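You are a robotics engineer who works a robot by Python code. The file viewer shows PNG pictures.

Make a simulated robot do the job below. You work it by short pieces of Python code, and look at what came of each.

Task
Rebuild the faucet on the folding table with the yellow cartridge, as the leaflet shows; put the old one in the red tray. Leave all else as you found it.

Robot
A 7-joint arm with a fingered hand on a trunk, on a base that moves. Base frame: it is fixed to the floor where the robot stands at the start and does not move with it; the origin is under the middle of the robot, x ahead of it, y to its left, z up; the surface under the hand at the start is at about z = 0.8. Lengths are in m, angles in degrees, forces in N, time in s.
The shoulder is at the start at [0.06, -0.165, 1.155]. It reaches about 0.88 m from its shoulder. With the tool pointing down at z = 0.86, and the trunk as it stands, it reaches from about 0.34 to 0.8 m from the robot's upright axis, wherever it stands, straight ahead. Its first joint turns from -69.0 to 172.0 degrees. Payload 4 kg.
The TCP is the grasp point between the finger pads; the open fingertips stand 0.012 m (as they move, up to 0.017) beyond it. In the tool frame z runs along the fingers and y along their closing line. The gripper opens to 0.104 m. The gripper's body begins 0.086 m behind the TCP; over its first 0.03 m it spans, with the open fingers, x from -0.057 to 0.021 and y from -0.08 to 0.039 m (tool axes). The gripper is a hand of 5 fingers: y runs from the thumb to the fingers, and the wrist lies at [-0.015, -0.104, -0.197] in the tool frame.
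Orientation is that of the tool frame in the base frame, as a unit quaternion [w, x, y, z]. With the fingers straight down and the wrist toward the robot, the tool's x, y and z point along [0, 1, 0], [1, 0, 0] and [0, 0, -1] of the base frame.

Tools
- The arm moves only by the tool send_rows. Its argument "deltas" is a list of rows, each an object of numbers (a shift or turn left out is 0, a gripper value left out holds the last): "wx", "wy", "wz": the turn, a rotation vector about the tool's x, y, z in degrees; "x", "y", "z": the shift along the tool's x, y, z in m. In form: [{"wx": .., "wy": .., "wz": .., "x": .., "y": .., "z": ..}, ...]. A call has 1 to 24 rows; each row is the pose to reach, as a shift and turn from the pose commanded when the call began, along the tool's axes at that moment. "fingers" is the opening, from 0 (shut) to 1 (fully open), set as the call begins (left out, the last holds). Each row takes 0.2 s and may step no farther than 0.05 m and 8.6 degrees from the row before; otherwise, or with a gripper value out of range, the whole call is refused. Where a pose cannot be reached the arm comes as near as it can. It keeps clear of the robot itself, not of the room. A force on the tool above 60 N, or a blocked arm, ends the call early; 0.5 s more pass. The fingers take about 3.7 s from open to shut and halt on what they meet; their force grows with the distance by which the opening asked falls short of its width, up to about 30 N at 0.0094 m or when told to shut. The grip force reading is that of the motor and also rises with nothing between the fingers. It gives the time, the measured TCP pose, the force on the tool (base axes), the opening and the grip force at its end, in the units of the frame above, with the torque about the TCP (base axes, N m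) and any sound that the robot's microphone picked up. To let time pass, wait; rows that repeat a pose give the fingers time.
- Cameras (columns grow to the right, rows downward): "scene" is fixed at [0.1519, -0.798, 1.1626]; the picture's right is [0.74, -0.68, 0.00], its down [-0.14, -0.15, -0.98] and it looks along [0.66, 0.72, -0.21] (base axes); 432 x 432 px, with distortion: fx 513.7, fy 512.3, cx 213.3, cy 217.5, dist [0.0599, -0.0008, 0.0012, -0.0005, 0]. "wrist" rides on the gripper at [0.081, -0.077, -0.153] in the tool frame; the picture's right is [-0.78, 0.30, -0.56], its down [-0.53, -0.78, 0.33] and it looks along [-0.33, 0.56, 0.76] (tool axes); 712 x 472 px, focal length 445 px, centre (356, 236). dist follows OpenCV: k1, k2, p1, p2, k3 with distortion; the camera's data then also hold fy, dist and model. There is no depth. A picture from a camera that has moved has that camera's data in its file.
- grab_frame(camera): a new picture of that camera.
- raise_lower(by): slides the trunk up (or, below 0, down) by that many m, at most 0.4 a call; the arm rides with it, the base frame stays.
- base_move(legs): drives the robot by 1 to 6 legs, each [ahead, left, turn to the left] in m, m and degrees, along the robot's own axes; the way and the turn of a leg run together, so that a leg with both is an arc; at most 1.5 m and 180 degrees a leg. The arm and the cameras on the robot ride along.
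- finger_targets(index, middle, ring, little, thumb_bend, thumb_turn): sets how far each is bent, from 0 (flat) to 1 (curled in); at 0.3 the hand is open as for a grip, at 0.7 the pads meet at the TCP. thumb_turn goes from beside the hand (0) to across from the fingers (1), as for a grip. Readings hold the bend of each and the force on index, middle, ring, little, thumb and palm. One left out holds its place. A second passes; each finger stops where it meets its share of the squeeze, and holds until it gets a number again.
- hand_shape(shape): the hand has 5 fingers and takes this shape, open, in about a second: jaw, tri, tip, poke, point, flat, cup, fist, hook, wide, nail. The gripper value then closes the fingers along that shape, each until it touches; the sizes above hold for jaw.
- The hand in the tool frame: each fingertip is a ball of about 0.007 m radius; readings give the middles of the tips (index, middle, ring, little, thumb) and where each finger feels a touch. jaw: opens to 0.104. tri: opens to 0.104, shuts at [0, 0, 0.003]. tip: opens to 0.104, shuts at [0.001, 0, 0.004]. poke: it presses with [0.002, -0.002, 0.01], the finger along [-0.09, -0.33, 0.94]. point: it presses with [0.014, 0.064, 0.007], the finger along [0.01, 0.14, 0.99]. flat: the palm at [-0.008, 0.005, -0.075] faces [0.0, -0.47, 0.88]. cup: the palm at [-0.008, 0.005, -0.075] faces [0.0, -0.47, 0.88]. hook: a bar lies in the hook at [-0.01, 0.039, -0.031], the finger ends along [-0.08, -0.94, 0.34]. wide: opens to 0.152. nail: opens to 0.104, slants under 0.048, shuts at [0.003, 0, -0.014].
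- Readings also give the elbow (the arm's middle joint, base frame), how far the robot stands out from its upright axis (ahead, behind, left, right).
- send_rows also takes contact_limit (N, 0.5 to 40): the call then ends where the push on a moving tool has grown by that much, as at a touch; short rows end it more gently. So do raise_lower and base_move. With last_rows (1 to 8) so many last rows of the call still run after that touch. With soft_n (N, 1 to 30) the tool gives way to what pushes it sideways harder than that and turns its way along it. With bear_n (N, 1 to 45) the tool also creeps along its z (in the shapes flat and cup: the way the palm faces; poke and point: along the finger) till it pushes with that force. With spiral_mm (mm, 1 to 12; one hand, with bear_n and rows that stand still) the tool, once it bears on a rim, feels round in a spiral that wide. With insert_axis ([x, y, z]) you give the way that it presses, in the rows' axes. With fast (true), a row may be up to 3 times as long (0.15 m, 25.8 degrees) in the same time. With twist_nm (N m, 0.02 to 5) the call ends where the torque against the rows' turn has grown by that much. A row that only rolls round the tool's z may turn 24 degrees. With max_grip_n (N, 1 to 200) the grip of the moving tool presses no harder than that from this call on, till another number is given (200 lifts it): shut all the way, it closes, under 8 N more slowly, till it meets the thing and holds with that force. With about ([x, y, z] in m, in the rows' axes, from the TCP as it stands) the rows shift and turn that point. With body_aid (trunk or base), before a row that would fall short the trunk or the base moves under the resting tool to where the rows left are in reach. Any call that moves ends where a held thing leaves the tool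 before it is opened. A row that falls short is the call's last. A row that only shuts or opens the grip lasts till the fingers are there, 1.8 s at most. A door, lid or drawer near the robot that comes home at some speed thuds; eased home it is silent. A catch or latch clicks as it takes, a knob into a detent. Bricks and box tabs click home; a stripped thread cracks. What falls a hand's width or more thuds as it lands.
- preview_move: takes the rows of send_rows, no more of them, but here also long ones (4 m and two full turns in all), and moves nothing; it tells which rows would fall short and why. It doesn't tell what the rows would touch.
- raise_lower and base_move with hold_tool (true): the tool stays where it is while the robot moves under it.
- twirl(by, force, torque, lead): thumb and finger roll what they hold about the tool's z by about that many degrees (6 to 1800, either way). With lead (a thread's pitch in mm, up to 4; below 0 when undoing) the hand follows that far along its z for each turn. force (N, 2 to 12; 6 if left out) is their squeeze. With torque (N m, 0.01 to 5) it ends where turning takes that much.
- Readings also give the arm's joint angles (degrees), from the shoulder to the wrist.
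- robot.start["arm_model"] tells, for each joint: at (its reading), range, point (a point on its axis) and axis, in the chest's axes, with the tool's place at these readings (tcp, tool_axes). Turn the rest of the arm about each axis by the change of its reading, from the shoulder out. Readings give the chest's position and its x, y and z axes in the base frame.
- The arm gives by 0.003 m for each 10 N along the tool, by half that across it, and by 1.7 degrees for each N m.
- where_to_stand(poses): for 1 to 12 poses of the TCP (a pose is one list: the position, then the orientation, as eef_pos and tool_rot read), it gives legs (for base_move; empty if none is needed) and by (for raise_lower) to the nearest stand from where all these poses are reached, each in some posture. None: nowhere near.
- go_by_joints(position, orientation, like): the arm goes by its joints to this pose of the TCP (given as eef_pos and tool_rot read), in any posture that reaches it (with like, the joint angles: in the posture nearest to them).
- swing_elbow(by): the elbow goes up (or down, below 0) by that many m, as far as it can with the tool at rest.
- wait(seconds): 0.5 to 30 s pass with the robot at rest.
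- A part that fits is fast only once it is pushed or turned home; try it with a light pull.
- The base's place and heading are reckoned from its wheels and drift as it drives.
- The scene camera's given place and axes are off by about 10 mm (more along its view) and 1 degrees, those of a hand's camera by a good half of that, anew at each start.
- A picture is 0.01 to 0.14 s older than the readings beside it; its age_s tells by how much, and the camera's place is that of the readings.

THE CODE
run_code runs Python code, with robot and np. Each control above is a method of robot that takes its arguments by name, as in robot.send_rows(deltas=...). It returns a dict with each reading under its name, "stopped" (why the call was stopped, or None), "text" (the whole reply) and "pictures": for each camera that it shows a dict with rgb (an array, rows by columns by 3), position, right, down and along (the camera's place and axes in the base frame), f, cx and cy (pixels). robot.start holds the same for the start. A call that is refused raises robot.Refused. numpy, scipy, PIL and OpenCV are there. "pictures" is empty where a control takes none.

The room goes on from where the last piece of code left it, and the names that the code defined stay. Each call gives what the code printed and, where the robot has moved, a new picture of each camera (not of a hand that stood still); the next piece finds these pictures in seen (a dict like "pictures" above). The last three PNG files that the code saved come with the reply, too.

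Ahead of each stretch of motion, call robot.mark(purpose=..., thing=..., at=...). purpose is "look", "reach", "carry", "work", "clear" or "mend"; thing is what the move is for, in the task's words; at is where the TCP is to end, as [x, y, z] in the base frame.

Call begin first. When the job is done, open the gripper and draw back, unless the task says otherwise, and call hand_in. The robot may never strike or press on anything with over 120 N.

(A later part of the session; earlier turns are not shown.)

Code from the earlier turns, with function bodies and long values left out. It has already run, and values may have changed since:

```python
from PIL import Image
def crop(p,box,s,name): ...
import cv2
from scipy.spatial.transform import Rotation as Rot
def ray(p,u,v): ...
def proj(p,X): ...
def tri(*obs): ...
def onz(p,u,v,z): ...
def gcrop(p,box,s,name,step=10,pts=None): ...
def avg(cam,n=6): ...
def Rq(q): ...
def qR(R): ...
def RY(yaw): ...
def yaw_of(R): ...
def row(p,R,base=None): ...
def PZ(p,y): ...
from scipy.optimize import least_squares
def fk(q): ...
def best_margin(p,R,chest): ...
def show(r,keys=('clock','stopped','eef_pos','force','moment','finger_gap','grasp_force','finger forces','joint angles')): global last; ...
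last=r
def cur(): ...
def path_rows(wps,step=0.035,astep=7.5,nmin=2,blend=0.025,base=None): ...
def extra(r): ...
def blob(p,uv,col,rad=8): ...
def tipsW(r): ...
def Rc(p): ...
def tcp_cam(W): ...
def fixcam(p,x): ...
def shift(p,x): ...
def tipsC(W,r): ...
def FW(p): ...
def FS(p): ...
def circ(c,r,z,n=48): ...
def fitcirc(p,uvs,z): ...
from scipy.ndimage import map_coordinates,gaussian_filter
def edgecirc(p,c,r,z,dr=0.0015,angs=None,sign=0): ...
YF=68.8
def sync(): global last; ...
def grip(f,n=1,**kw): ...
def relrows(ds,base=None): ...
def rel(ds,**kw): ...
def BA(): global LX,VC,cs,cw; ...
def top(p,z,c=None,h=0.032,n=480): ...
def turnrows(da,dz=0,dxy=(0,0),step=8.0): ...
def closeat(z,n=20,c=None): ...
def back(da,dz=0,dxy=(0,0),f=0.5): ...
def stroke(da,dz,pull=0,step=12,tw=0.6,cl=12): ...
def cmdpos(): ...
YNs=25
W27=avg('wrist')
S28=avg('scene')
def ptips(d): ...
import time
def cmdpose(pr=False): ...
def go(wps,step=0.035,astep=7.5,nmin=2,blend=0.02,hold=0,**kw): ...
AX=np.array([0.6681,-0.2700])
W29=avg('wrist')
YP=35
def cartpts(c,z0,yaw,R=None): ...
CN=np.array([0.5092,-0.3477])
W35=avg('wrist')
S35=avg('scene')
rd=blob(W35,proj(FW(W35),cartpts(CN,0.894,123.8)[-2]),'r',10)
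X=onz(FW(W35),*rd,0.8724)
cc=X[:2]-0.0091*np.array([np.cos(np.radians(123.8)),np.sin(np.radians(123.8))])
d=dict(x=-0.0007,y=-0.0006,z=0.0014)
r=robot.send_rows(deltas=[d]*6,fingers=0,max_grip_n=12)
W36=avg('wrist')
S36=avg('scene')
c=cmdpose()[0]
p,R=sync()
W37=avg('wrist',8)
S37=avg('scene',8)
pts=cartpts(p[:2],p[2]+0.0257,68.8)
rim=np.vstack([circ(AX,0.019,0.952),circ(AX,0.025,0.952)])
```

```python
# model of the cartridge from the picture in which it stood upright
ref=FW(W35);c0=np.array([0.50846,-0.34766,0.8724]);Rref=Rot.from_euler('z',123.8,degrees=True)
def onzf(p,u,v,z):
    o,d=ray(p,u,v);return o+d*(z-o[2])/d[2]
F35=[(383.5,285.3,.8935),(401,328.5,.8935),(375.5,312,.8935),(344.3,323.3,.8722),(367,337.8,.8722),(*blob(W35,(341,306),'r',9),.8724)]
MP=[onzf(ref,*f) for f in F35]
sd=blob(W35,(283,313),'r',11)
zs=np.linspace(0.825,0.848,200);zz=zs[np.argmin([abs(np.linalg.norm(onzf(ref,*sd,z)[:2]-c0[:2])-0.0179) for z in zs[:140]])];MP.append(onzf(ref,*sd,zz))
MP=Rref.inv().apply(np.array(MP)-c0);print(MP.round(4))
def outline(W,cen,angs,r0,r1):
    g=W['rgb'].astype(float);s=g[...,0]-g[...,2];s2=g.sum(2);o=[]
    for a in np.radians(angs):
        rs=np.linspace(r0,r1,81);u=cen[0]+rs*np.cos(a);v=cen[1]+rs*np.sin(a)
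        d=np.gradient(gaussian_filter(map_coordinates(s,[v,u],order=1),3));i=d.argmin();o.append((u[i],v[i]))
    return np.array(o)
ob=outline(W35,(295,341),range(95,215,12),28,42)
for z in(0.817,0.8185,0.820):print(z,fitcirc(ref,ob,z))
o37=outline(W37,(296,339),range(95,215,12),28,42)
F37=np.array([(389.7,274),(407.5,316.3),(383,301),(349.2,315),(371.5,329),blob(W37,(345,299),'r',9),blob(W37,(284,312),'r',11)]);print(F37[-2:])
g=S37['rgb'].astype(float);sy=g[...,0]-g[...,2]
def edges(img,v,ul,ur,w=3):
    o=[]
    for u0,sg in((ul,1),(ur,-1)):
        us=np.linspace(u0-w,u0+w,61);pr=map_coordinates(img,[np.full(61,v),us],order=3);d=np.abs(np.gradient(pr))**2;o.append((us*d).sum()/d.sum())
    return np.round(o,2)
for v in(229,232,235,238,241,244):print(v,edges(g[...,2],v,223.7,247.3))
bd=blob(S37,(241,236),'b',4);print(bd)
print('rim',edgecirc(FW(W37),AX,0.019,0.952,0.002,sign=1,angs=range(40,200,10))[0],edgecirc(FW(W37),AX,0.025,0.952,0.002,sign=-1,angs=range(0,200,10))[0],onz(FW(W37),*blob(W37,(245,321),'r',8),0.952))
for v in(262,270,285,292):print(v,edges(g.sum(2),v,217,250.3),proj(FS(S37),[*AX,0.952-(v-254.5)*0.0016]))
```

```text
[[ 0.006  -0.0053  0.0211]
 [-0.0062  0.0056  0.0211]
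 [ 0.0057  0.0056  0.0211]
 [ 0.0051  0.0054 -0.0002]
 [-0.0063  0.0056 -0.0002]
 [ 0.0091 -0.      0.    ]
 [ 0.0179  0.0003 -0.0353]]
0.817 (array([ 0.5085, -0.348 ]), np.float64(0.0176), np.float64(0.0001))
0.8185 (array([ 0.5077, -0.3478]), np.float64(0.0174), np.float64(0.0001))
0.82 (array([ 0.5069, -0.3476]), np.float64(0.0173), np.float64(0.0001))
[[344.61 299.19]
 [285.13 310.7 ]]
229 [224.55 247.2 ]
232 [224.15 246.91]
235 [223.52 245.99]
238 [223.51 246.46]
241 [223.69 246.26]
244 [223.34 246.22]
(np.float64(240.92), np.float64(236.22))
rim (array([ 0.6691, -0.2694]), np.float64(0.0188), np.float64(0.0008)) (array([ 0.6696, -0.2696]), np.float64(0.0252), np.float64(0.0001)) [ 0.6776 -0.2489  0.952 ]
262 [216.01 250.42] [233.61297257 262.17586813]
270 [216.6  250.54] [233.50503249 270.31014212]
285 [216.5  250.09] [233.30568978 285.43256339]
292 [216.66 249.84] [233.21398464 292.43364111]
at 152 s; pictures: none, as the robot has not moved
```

```python
ZB=0.817-0.8724
def fitcart(Wc,F,ob,Sc=None,sobs=None,x0=None):
    def res(x):
        R=Rot.from_rotvec([x[3],x[4],0])*Rot.from_euler('z',x[5]);t=x[:3]
        o=list(((proj(Wc,R.apply(MP)+t)-F)/np.array([1,1,.8,.8,1,.3,.6])[:,None]).ravel())
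        for uv in ob:
            a,d=ray(Wc,*uv);a=R.inv().apply(a-t);d=R.inv().apply(d);X=a+d*(ZB-a[2])/d[2];o.append((np.linalg.norm(X[:2]-OBC)-0.0176)/0.0003)
        if Sc is not None:
            o.append((proj(Sc,R.apply([0,0,-0.03])+t)[0]-sobs[0])/0.2)
            o.append((proj(Sc,R.apply([0,0,-0.05])+t)[0]-sobs[1])/0.2)
            o+=list((proj(Sc,R.apply([-0.0179,0,-0.0365])+t)-sobs[2])/[0.4,1.0])
        return np.array(o)
    s=least_squares(res,x0,x_scale=[.001]*3+[.02]*3);x=s.x
    R=Rot.from_rotvec([x[3],x[4],0])*Rot.from_euler('z',x[5])
    print('neck top',x[:3].round(4),'tilt',np.degrees(x[3:5]).round(2),'yaw',np.degrees(x[5]).round(1),'bottom',(R.apply([0,0,ZB])+x[:3]).round(4),'cost',s.cost.round(1),np.sqrt(np.diag(np.linalg.inv(s.jac.T@s.jac))).round(4))
    return x[:3],R
OBC=Rref.inv().apply([0.5085-c0[0],-0.348-c0[1],0])[:2]
Wc=shift(FW(W37),[AX[0]-0.6696,AX[1]+0.2696,0])
x0=np.r_[AX,1.02,0,0,1.2]
fitcart(Wc,F37,o37,x0=x0)
tK,RK=fitcart(Wc,F37,o37,FS(S37),(235.6,234.9,np.array(bd)),x0=x0)
gcrop(FS(S37),(200,180,270,270),12,'a.png',5,pts=proj(FS(S37),RK.apply(cartpts((0,0),0.0211,0))+tK))
```

```text
neck top [ 0.6707 -0.2725  1.0212] tilt [1.44 2.04] yaw 71.6 bottom [ 0.6687 -0.2711  0.9659] cost 7.1 [0.0005 0.0011 0.0018 0.0093 0.0057 0.0132]
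neck top [ 0.6707 -0.2725  1.0211] tilt [1.46 2.05] yaw 71.7 bottom [ 0.6687 -0.2711  0.9658] cost 7.2 [0.0002 0.0003 0.0005 0.0039 0.0035 0.0124]
at 152 s; pictures: a.png
```

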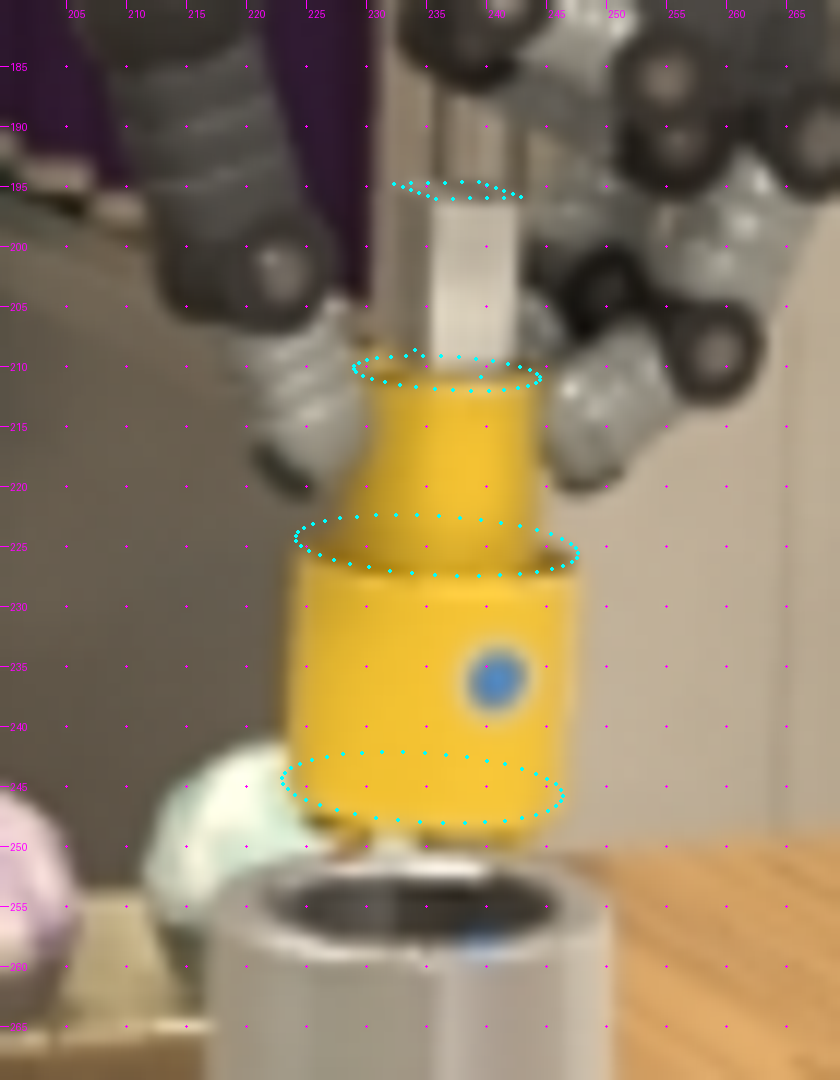

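```python
pa,Ra=tcp_cam(W37);pa=pa+[AX[0]-0.6696,AX[1]+0.2696,0]
inh=(Ra.inv().apply(tK-pa),Ra.inv()*RK);print(inh[0])
def tcp_for(t,Robj,inh):
    R=Robj*inh[1].inv();return (np.array(t)-R.apply(inh[0]),R)
RF=Rot.from_euler('z',YF,degrees=True)
tg=tcp_for([AX[0],AX[1]-0.0005,0.957-ZB],RF,inh);print(tg[0],yaw_of(tg[1]))
go([tg],step=0.004,nmin=3)
sync()
def rimfix(W,angs=range(0,200,10)):
    rd=blob(W,proj(FW(W),[AX[0]+0.0223*np.cos(np.radians(YF)),AX[1]+0.0223*np.sin(np.radians(YF)),0.952]),'r',10)
    c=onzf(FW(W),*rd,0.952)[:2]-0.0223*np.array([np.cos(np.radians(YF)),np.sin(np.radians(YF))])
    print('rim centre as seen',c.round(4));return shift(FW(W),[*(AX-c),0]),np.r_[AX-c,0]
W38=avg('wrist',8);S38=avg('scene',8)
Wc,dv=rimfix(W38);_,dv37=rimfix(W37)
pa,Ra=tcp_cam(W38);pa=pa+dv;t=pa+Ra.apply(inh[0]);R=Ra*inh[1]
print('neck top',t.round(4),'bottom',(t+R.apply([0,0,ZB])).round(4),R.as_euler('xyz',degrees=True).round(1),blob(W38,(345,299),'r',9),blob(W38,(284,312),'r',11))
g=S38['rgb'].astype(float)
for v in(236,240,244,248):print(v,edges(g[...,2],v,222,245.3))
gcrop(FS(S38),(200,180,270,270),12,'a.png',5,pts=proj(FS(S38),np.vstack([R.apply(cartpts((0,0),0.0211,0))+t,rim])))
gcrop(Wc,(230,250,430,410),6,'b.png',10,pts=proj(Wc,rim))
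```

```text
[-0.00051856  0.00230196 -0.00386338]
[ 0.66633636 -0.26922015  1.00843198] -23.0461461807823
{'clock': 153.1, 'stopped': None, 'eef_pos': [0.6676, -0.2703, 1.0069], 'force': [0.0, 0.1, 0.0], 'moment': [0.02, -0.03, -0.01], 'finger_gap': 0.0178, 'grasp_force': 11.6, 'finger forces': [5.7, 5.6, 0.1, 0.0, 10.4, 0.1], 'joint angles': [-46.1, 126.8, 44.3, 120.8, 65.7, -68.3, 92.5]} yaw -23.1 zaxis [ 0.0337 -0.0257]
  > touch: [[0.0063, 0.0125, 0.0034], [-0.005, 0.0131, 0.003], -, -, [-0.0011, -0.0092, 0.0026]]
  > joints allow a turn about the tool's z of: [100.0, -200.0]
tcp [ 0.6676 -0.2684  1.0087] -23.18 [ 0.0342 -0.028 ]
rim centre as seen [ 0.6689 -0.2694]
rim centre as seen [ 0.6696 -0.2697]
neck top [ 0.6685 -0.2702  1.0127] bottom [ 0.6683 -0.2704  0.9573] [ 0.2  0.2 68.7] (np.float64(344.82), np.float64(299.65)) (np.float64(284.3), np.float64(310.72))
236 [223.19 245.86]
240 [223.25 245.2 ]
244 [222.86 244.51]
248 [222.94 245.71]
at 153 s; pictures: scene, wrist, a.png, b.png
```

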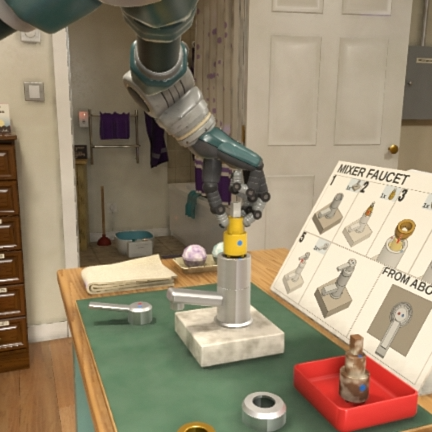

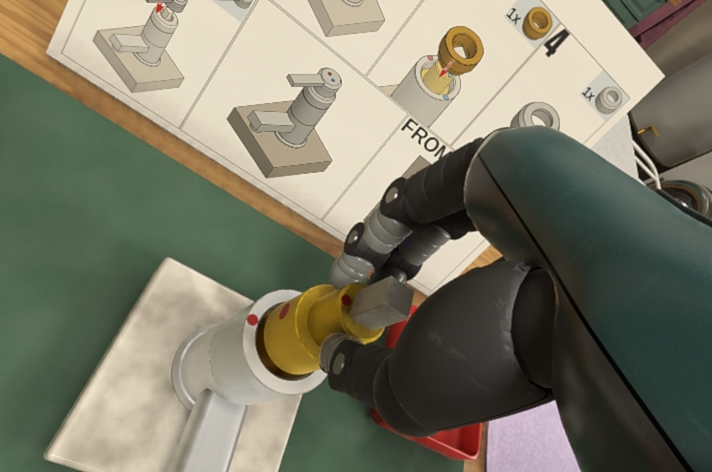

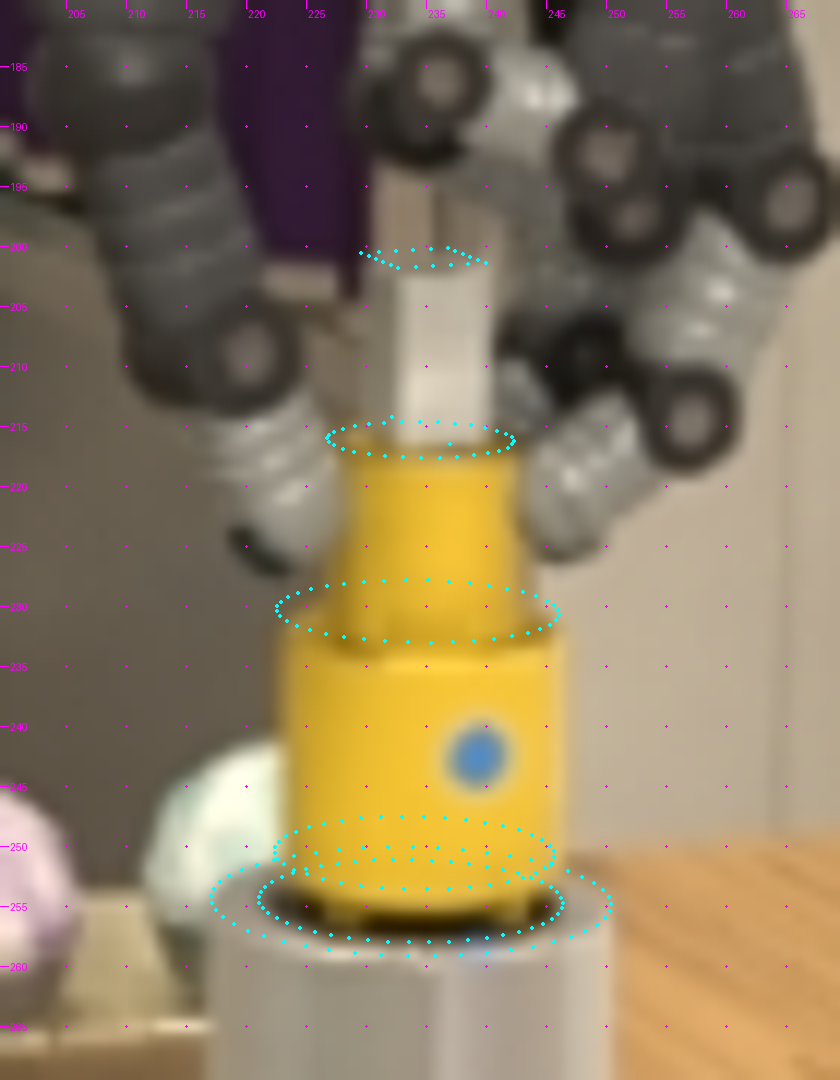

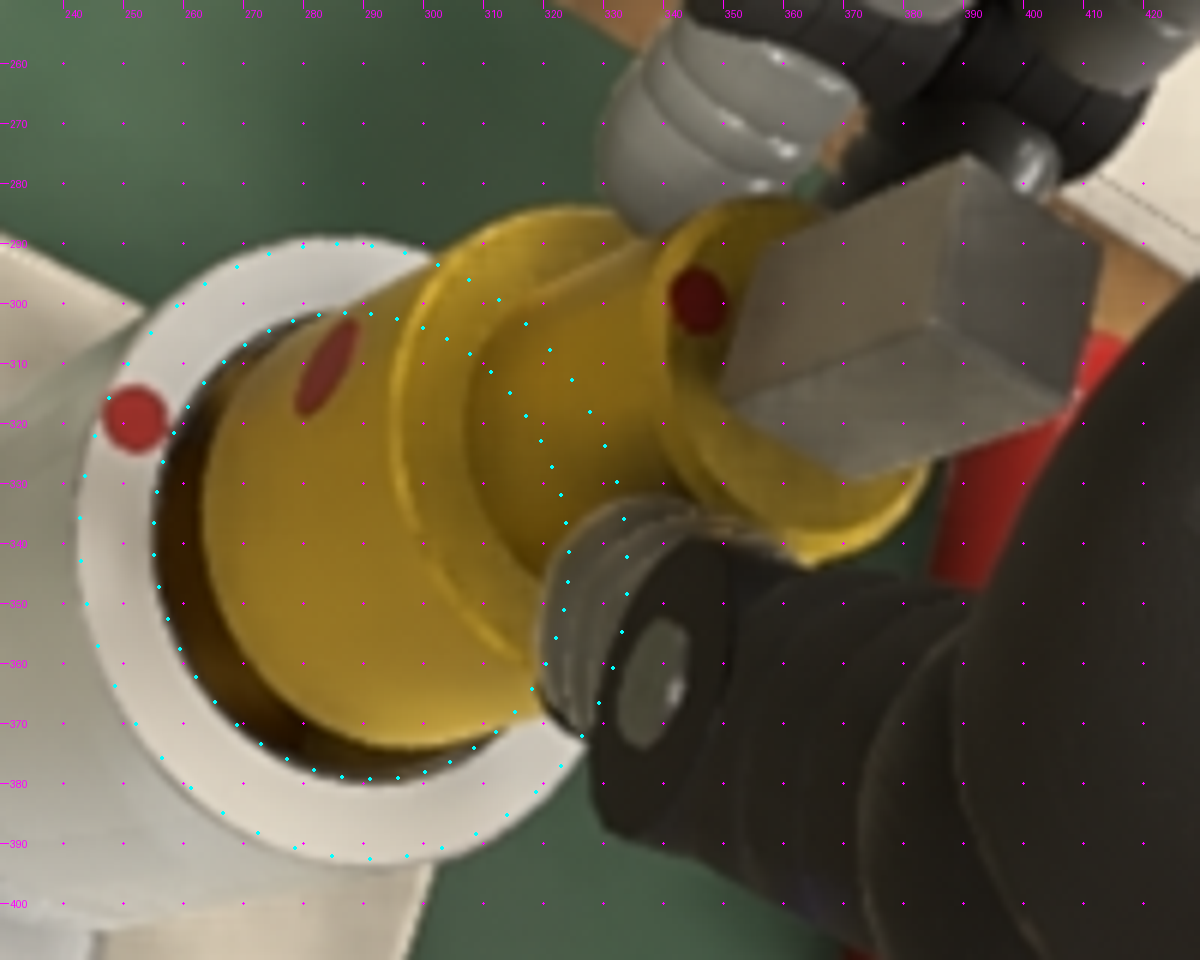

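```python
robot.mark(purpose='carry',thing='yellow cartridge',at=[0.666,-0.269,0.964])
r=rel([(-0.0004,0.0003,-0.003*i) for i in range(1,18)],contact_limit=5);sync();cmdpose(True)
W39=avg('wrist',8);S39=avg('scene',8)
gcrop(FS(S39),(200,205,270,275),14,'a.png',5)
gcrop(W39,(230,250,430,410),6,'b.png',10)
```

```text
{'clock': 157.0, 'stopped': "stopped in row 17: the force on the tool changed by as much as was asked; the commanded pose now lies on the row's line, as far along as the tool got", 'eef_pos': [0.6674, -0.2699, 0.9645], 'force': [-0.1, 1.1, 0.2], 'moment': [0.03, 0.01, 0.03], 'finger_gap': 0.0166, 'grasp_force': 11.2, 'finger forces': [5.3, 5.6, 0.0, 0.0, 11.0, 0.1], 'joint angles': [-51.6, 127.0, 42.9, 121.2, 59.1, -66.1, 97.2]} yaw -23.1 zaxis [ 0.0337 -0.0257]
  > touch: [[0.0055, 0.0114, 0.0044], [-0.0063, 0.0119, 0.0032], -, -, [-0.0012, -0.0108, 0.0047]]
  > joints allow a turn about the tool's z of: [90.0, -180.0]
  > stopped in row 17: the force on the tool changed by as much as was asked; the commanded pose now lies on the row's line, as far along as the tool got
tcp [ 0.6673 -0.269   0.9639] -23.09 [ 0.0312 -0.0275]
cmd [ 0.6665 -0.2687  0.9641] -23.07 [ 0.0387 -0.0253]
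at 157 s; pictures: scene, wrist, a.png, b.png
```

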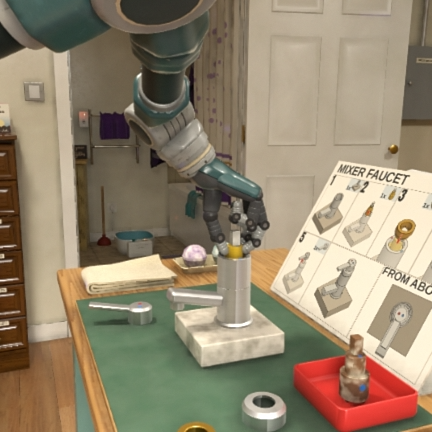

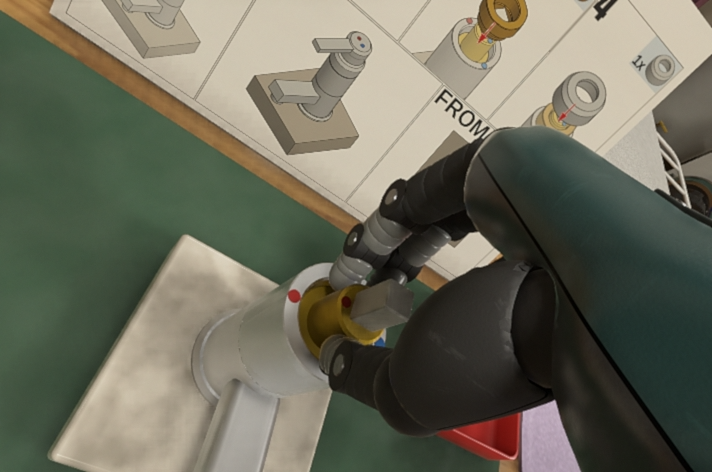

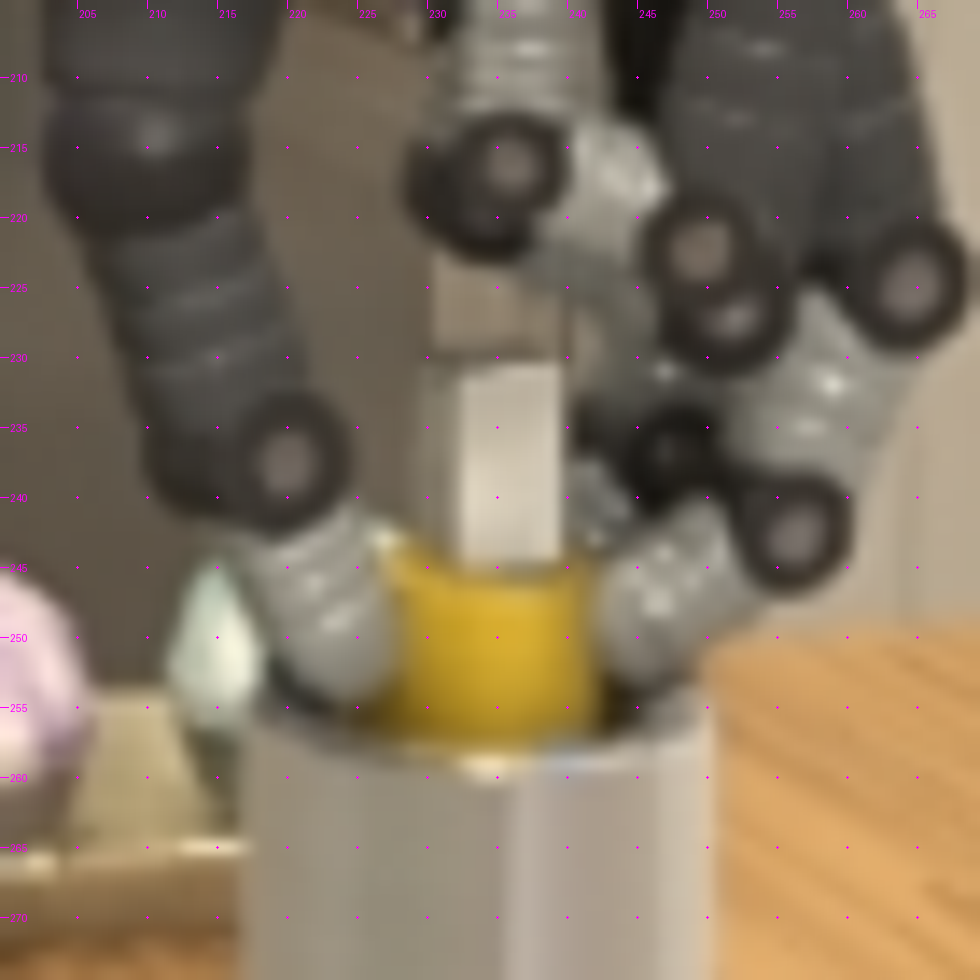

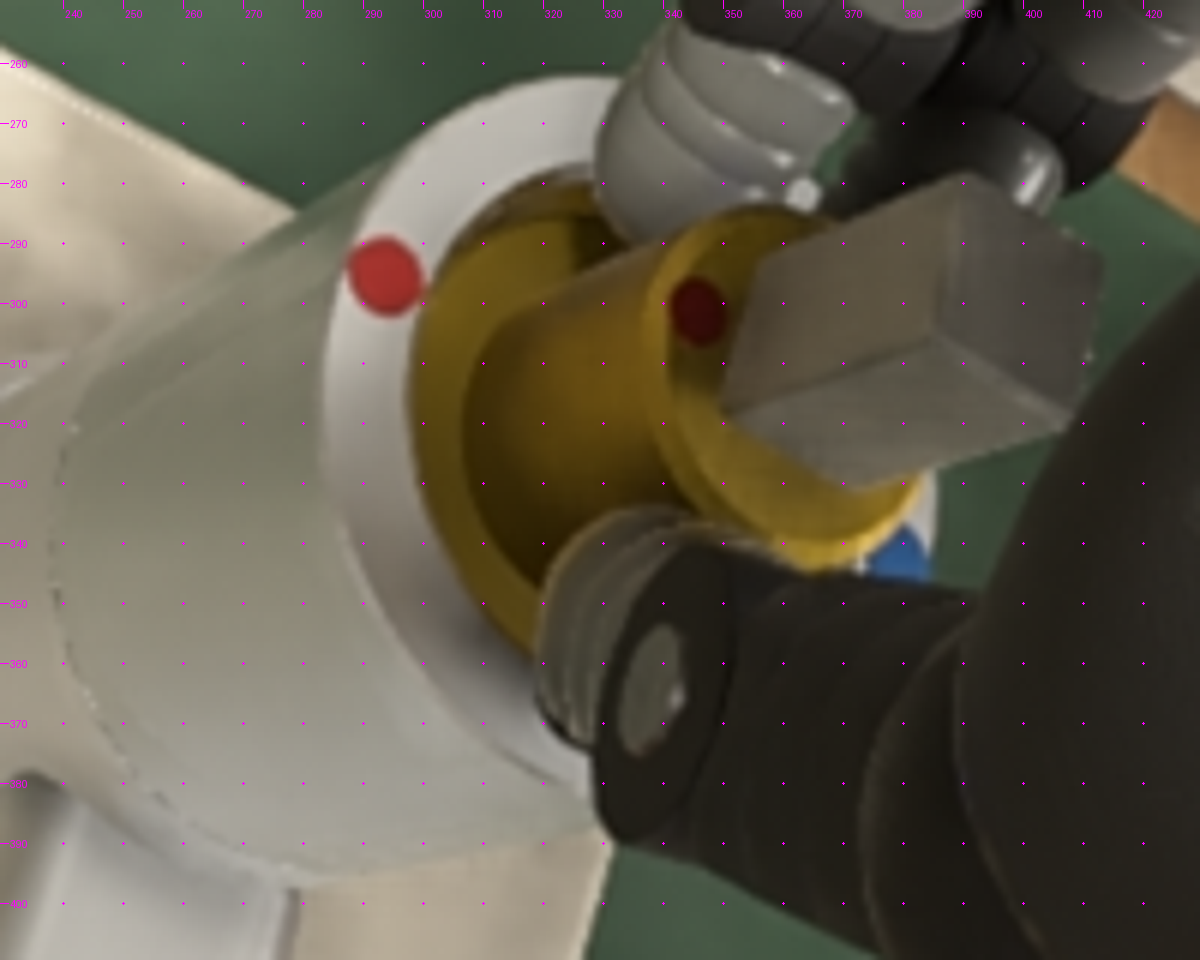

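```python
robot.mark(purpose='clear',thing='yellow cartridge',at=[*AX,1.02])
grip(0.48)
W40=avg('wrist',8);S40=avg('scene',8);sync()
f,uvs=edgecirc(FW(W27),(0.459,-0.429),0.0128,0.8335,0.002,sign=1);print(f)
f,uvs=edgecirc(FW(W27),f[0],0.0128,0.8335,0.001,sign=1);print(f)
SN=f[0]
gcrop(W27,(270,250,420,400),6,'c.png',10,pts=uvs)
Image.fromarray(np.hstack([cv2.resize(S['rgb'][215:270,210:260],None,fx=12,fy=12,interpolation=cv2.INTER_CUBIC) for S in (S28,S40)])).save('a.png')
Wc,dv=rimfix(W40);Wo,_=rimfix(W29)
Image.fromarray(np.hstack([top(W,0.9685,n=600) for W in (Wo,Wc)])).save('b.png')
```

```text
{'clock': 158.7, 'stopped': None, 'eef_pos': [0.6653, -0.2702, 0.9649], 'force': [-0.5, -0.8, 0.2], 'moment': [0.0, -0.02, 0.01], 'finger_gap': 0.0504, 'grasp_force': 0.0, 'finger forces': [0.0, 0.1, 0.0, 0.1, 0.0, 0.0], 'joint angles': [-51.7, 127.0, 42.9, 121.3, 58.9, -66.2, 97.5]} yaw -23.1 zaxis [ 0.0332 -0.0284]
  > mean force: [0.29, 0.05, 0.47]
  > joints allow a turn about the tool's z of: [90.0, -180.0]
[[0.0093, 0.0325, 0.0037], [-0.0092, 0.0319, 0.0039], [-0.0247, -0.0068, -0.0564], [-0.0366, -0.0084, -0.0616], [0.0, -0.0329, 0.0035]]
tcp [ 0.6672 -0.2699  0.9647] -23.07 [ 0.0355 -0.0291]
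(array([ 0.4585, -0.4304]), np.float64(0.0128), np.float64(0.0024))
(array([ 0.4581, -0.4308]), np.float64(0.0128), np.float64(0.001))
rim centre as seen [ 0.6691 -0.2706]
rim centre as seen [ 0.6688 -0.269 ]
at 159 s; pictures: scene, wrist, c.png, a.png, b.png
```

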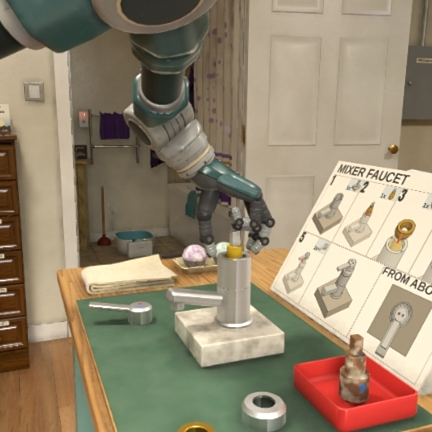

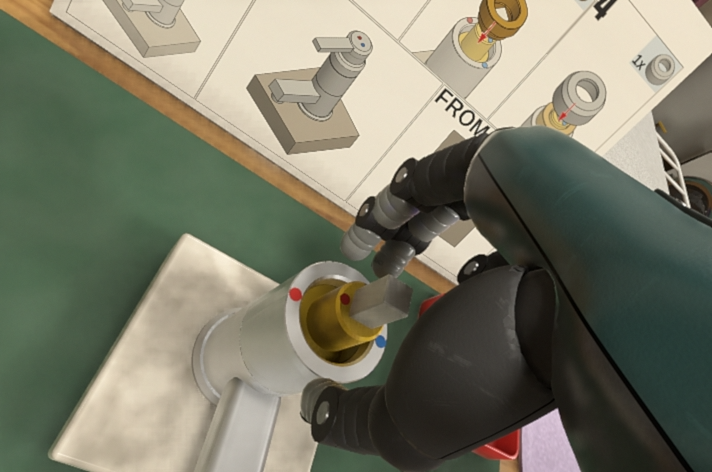

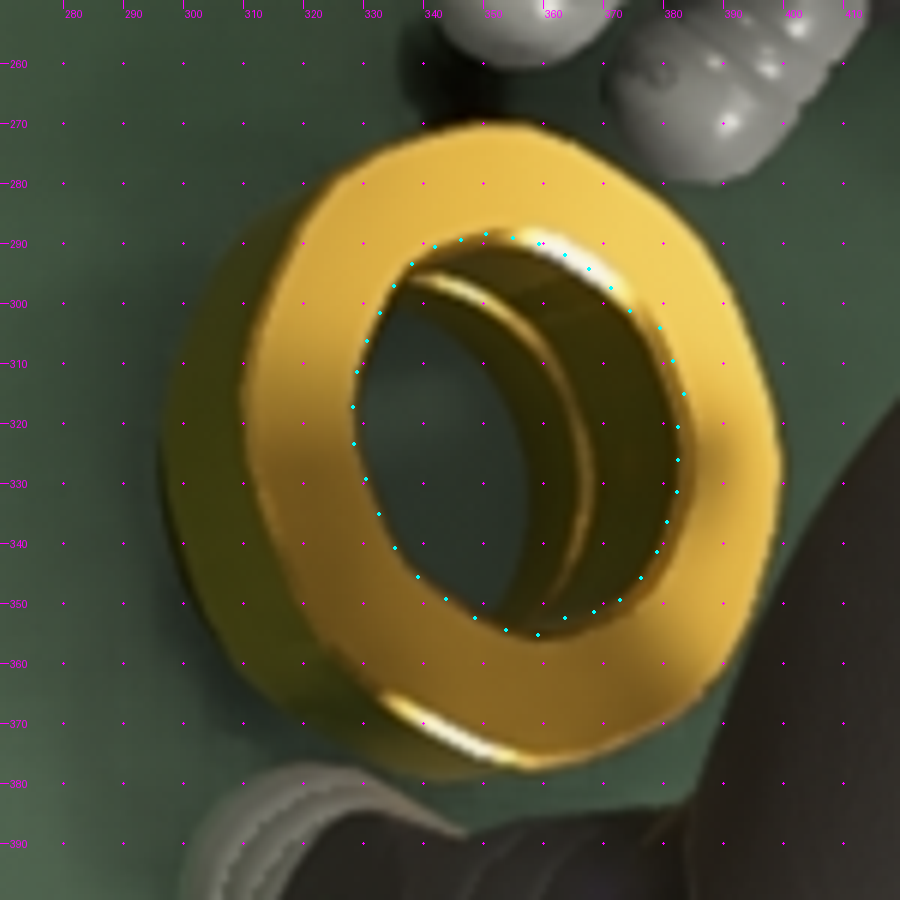

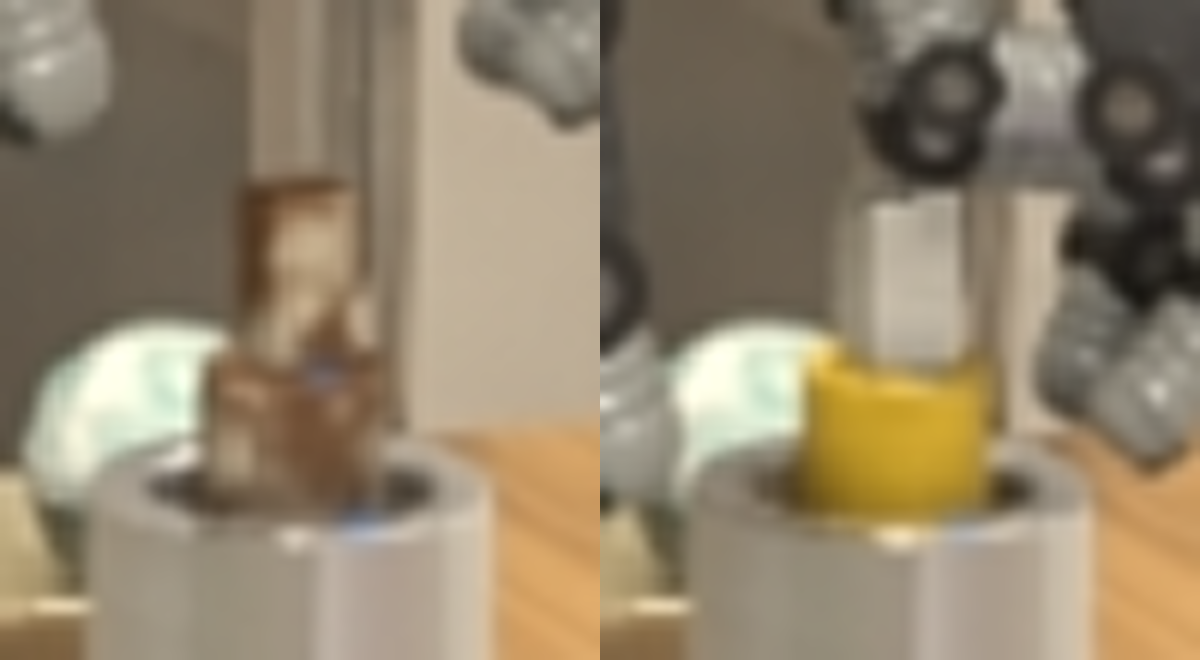

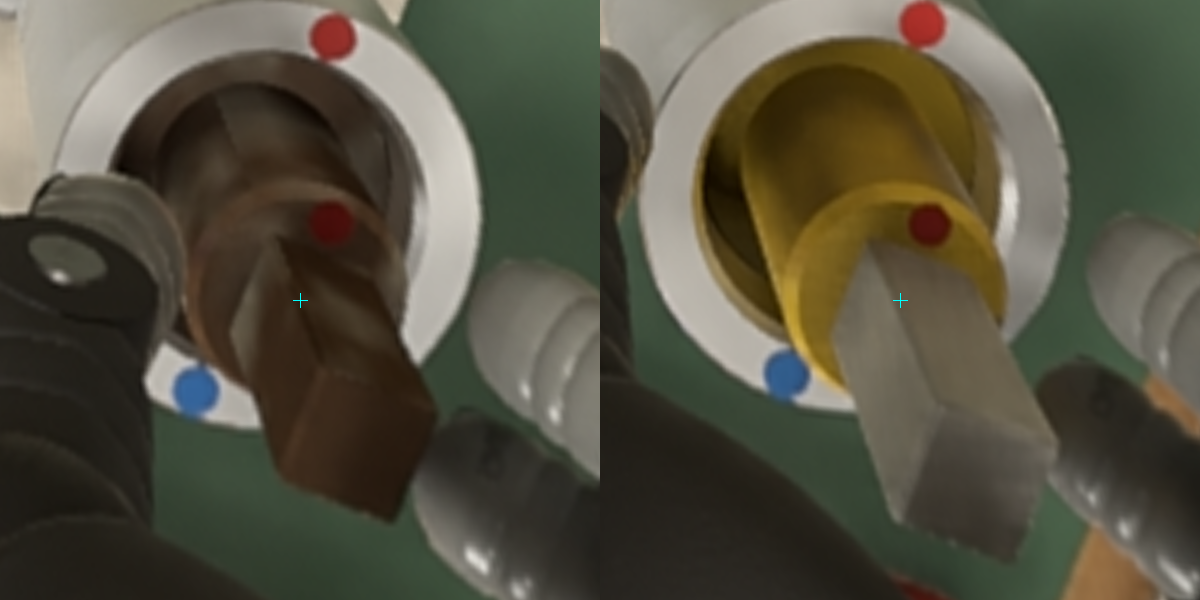

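```python
c=cmdpose()[0];SN=np.array([0.4588,-0.4304])
robot.mark(purpose='reach',thing='brass ring',at=[*SN,0.831])
go([((c[0],c[1],1.035),-20),((0.49,-0.41,0.96),YNs-5),((*SN,0.90),YNs),((*SN,0.86),YNs)],step=0.035,blend=0.02,fingers=0.5)
go([((*SN,0.831),YNs)],step=0.012)
p,R=sync()
W41=avg('wrist');r41=last
f,uvs=edgecirc(FW(W41),SN,0.0128,0.8335,0.0025,sign=1);f,uvs=edgecirc(FW(W41),f[0],0.0128,0.8335,0.001,sign=1);print(f,R.inv().apply([*f[0],0.8335]-p))
gcrop(W41,(270,250,420,400),6,'c.png',10,pts=uvs)
```

```text
{'clock': 162.4, 'stopped': None, 'eef_pos': [0.4586, -0.4307, 0.8584], 'force': [-0.1, -0.2, 0.0], 'moment': [-0.05, -0.01, -0.02], 'finger_gap': 0.0516, 'grasp_force': 0.0, 'finger forces': [0.1, 0.0, 0.0, 0.0, 0.1, 0.1], 'joint angles': [-40.7, 45.6, 48.0, 124.6, 77.8, -72.6, -26.3]} yaw 24.7 zaxis [-0.0034  0.0022]
  > joints allow a turn about the tool's z of: [90.0, -180.0]
{'clock': 163.7, 'stopped': None, 'eef_pos': [0.458, -0.4317, 0.829], 'force': [0.6, 0.4, 0.0], 'moment': [-0.02, 0.01, -0.02], 'finger_gap': 0.0516, 'grasp_force': 0.0, 'finger forces': [0.1, 0.0, 0.0, 0.0, 0.0, 0.0], 'joint angles': [-40.3, 44.2, 44.0, 122.3, 75.6, -69.4, -28.9]} yaw 24.7 zaxis [-0.0023  0.0038]
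  > joints allow a turn about the tool's z of: [100.0, -180.0]
tcp [ 0.4597 -0.4303  0.8286] 24.7 [-0.002   0.0025]
(array([ 0.4573, -0.431 ]), np.float64(0.0128), np.float64(0.0009)) [ 0.00042387 -0.00246444 -0.00490718]
at 164 s; pictures: scene, wrist, c.png
```

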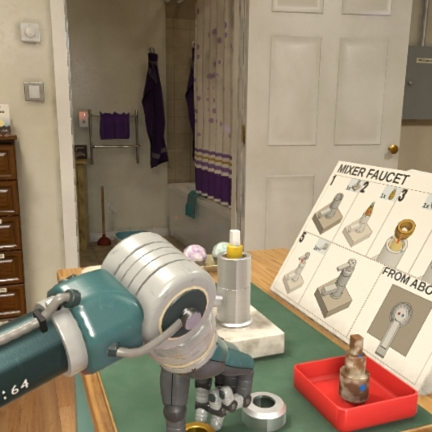

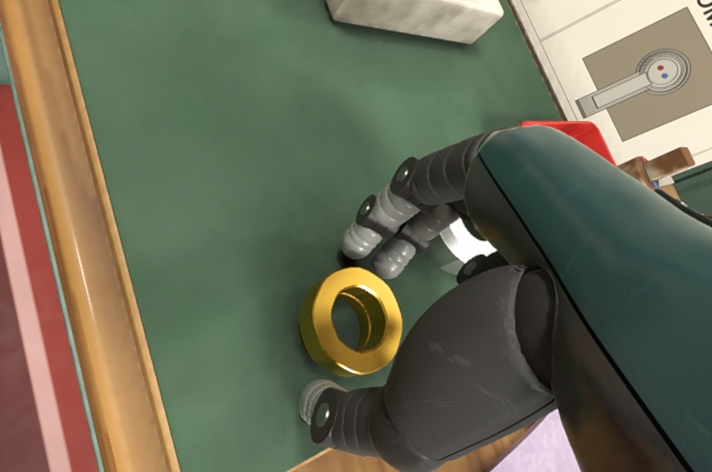

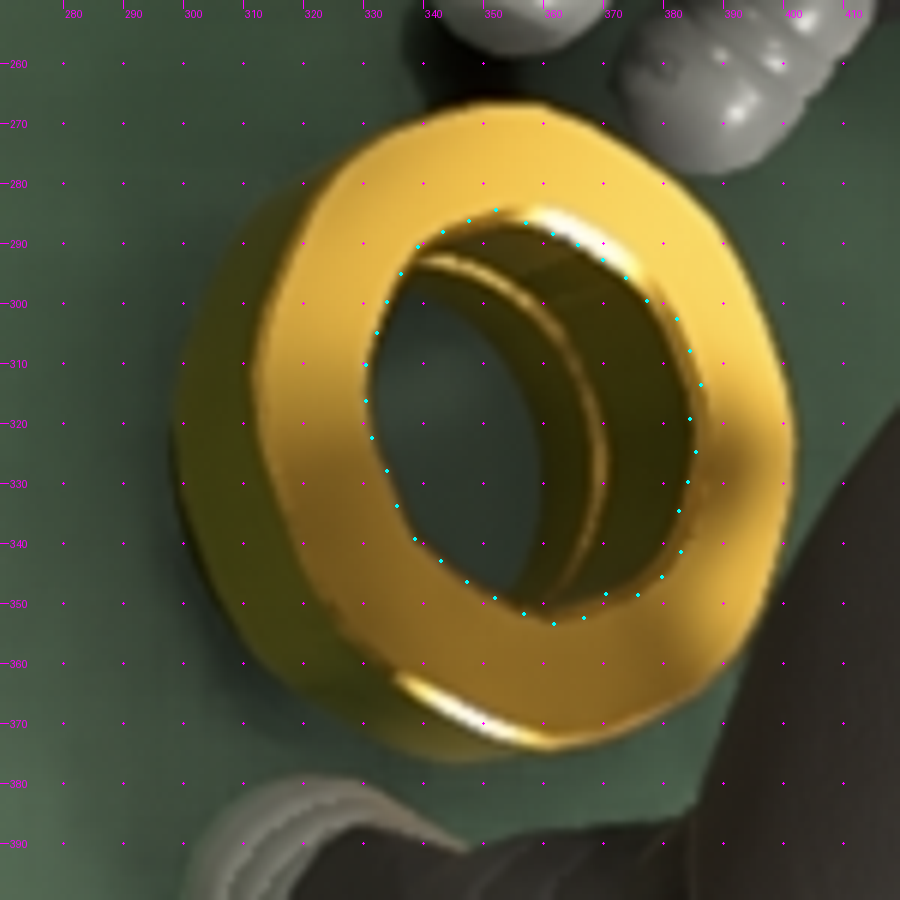

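```python
d=dict(y=-0.001,z=-0.001)
r=robot.send_rows(deltas=[d]*7,fingers=0,max_grip_n=16);show(r);extra(r);print(r['fingertips'])
time.sleep(0.5)
p,R=sync();W42=avg('wrist')
assert min(np.array(r['finger forces'])[[0,1,4]])>2
c=cmdpose()[0]
robot.mark(purpose='carry',thing='brass ring',at=[*AX,0.969])
go([((c[0],c[1],0.88),YNs+3),((0.56,-0.355,1.03),80),((*AX,1.04),122),((*AX,1.012),125)],step=0.035,blend=0.02,astep=8)
p,R=sync();cmdpose(True)
W43=avg('wrist',8);S43=avg('scene',8)
gcrop(FS(S43),(200,195,270,265),14,'a.png',5)
gcrop(W43,(230,250,430,410),6,'b.png',10)
gcrop(W42,(270,250,420,400),6,'c.png',10)
```

```text
{'clock': 165.5, 'stopped': None, 'eef_pos': [0.4591, -0.4319, 0.8311], 'force': [0.3, -1.3, -0.1], 'moment': [0.0, -0.03, -0.01], 'finger_gap': 0.0339, 'grasp_force': 16.3, 'finger forces': [7.2, 7.3, 0.0, 0.0, 14.7, 0.0], 'joint angles': [-40.4, 44.2, 44.2, 122.4, 75.7, -69.6, -28.8]} yaw 24.7 zaxis [-0.0023  0.0038]
  > mean force: [0.09, -0.14, 0.13]
  > touch: [[0.0059, 0.0187, 0.0038], [-0.0074, 0.0202, 0.0044], -, -, [-0.0005, -0.0211, 0.0036]]
  > joints allow a turn about the tool's z of: [100.0, -180.0]
[[0.0089, 0.0228, 0.0039], [-0.009, 0.0241, 0.0039], [-0.0258, -0.0065, -0.063], [-0.0359, -0.0072, -0.0685], [-0.0002, -0.0259, 0.0029]]
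tcp [ 0.4586 -0.4308  0.8306] 24.67 [-0.0012  0.0027]
{'clock': 169.5, 'stopped': None, 'eef_pos': [0.6694, -0.2702, 1.0136], 'force': [0.5, 0.7, -0.8], 'moment': [0.02, -0.01, 0.0], 'finger_gap': 0.0338, 'grasp_force': 15.9, 'finger forces': [7.8, 7.0, 0.1, 0.0, 14.7, 0.1], 'joint angles': [-61.0, 137.7, 47.3, 71.2, 152.6, -89.6, -111.2]} yaw 124.8 zaxis [0.0019 0.0006]
  > touch: [[0.0071, 0.019, 0.0043], [-0.0072, 0.0196, 0.0042], -, -, [0.0014, -0.0207, 0.003]]
  > joints allow a turn about the tool's z of: [100.0, -40.0]
tcp [ 0.6695 -0.2708  1.0126] 124.75 [0.0012 0.003 ]
cmd [ 0.6682 -0.27    1.0119] 124.97 [0. 0.]
at 170 s; pictures: scene, wrist, a.png, b.png, c.png
```

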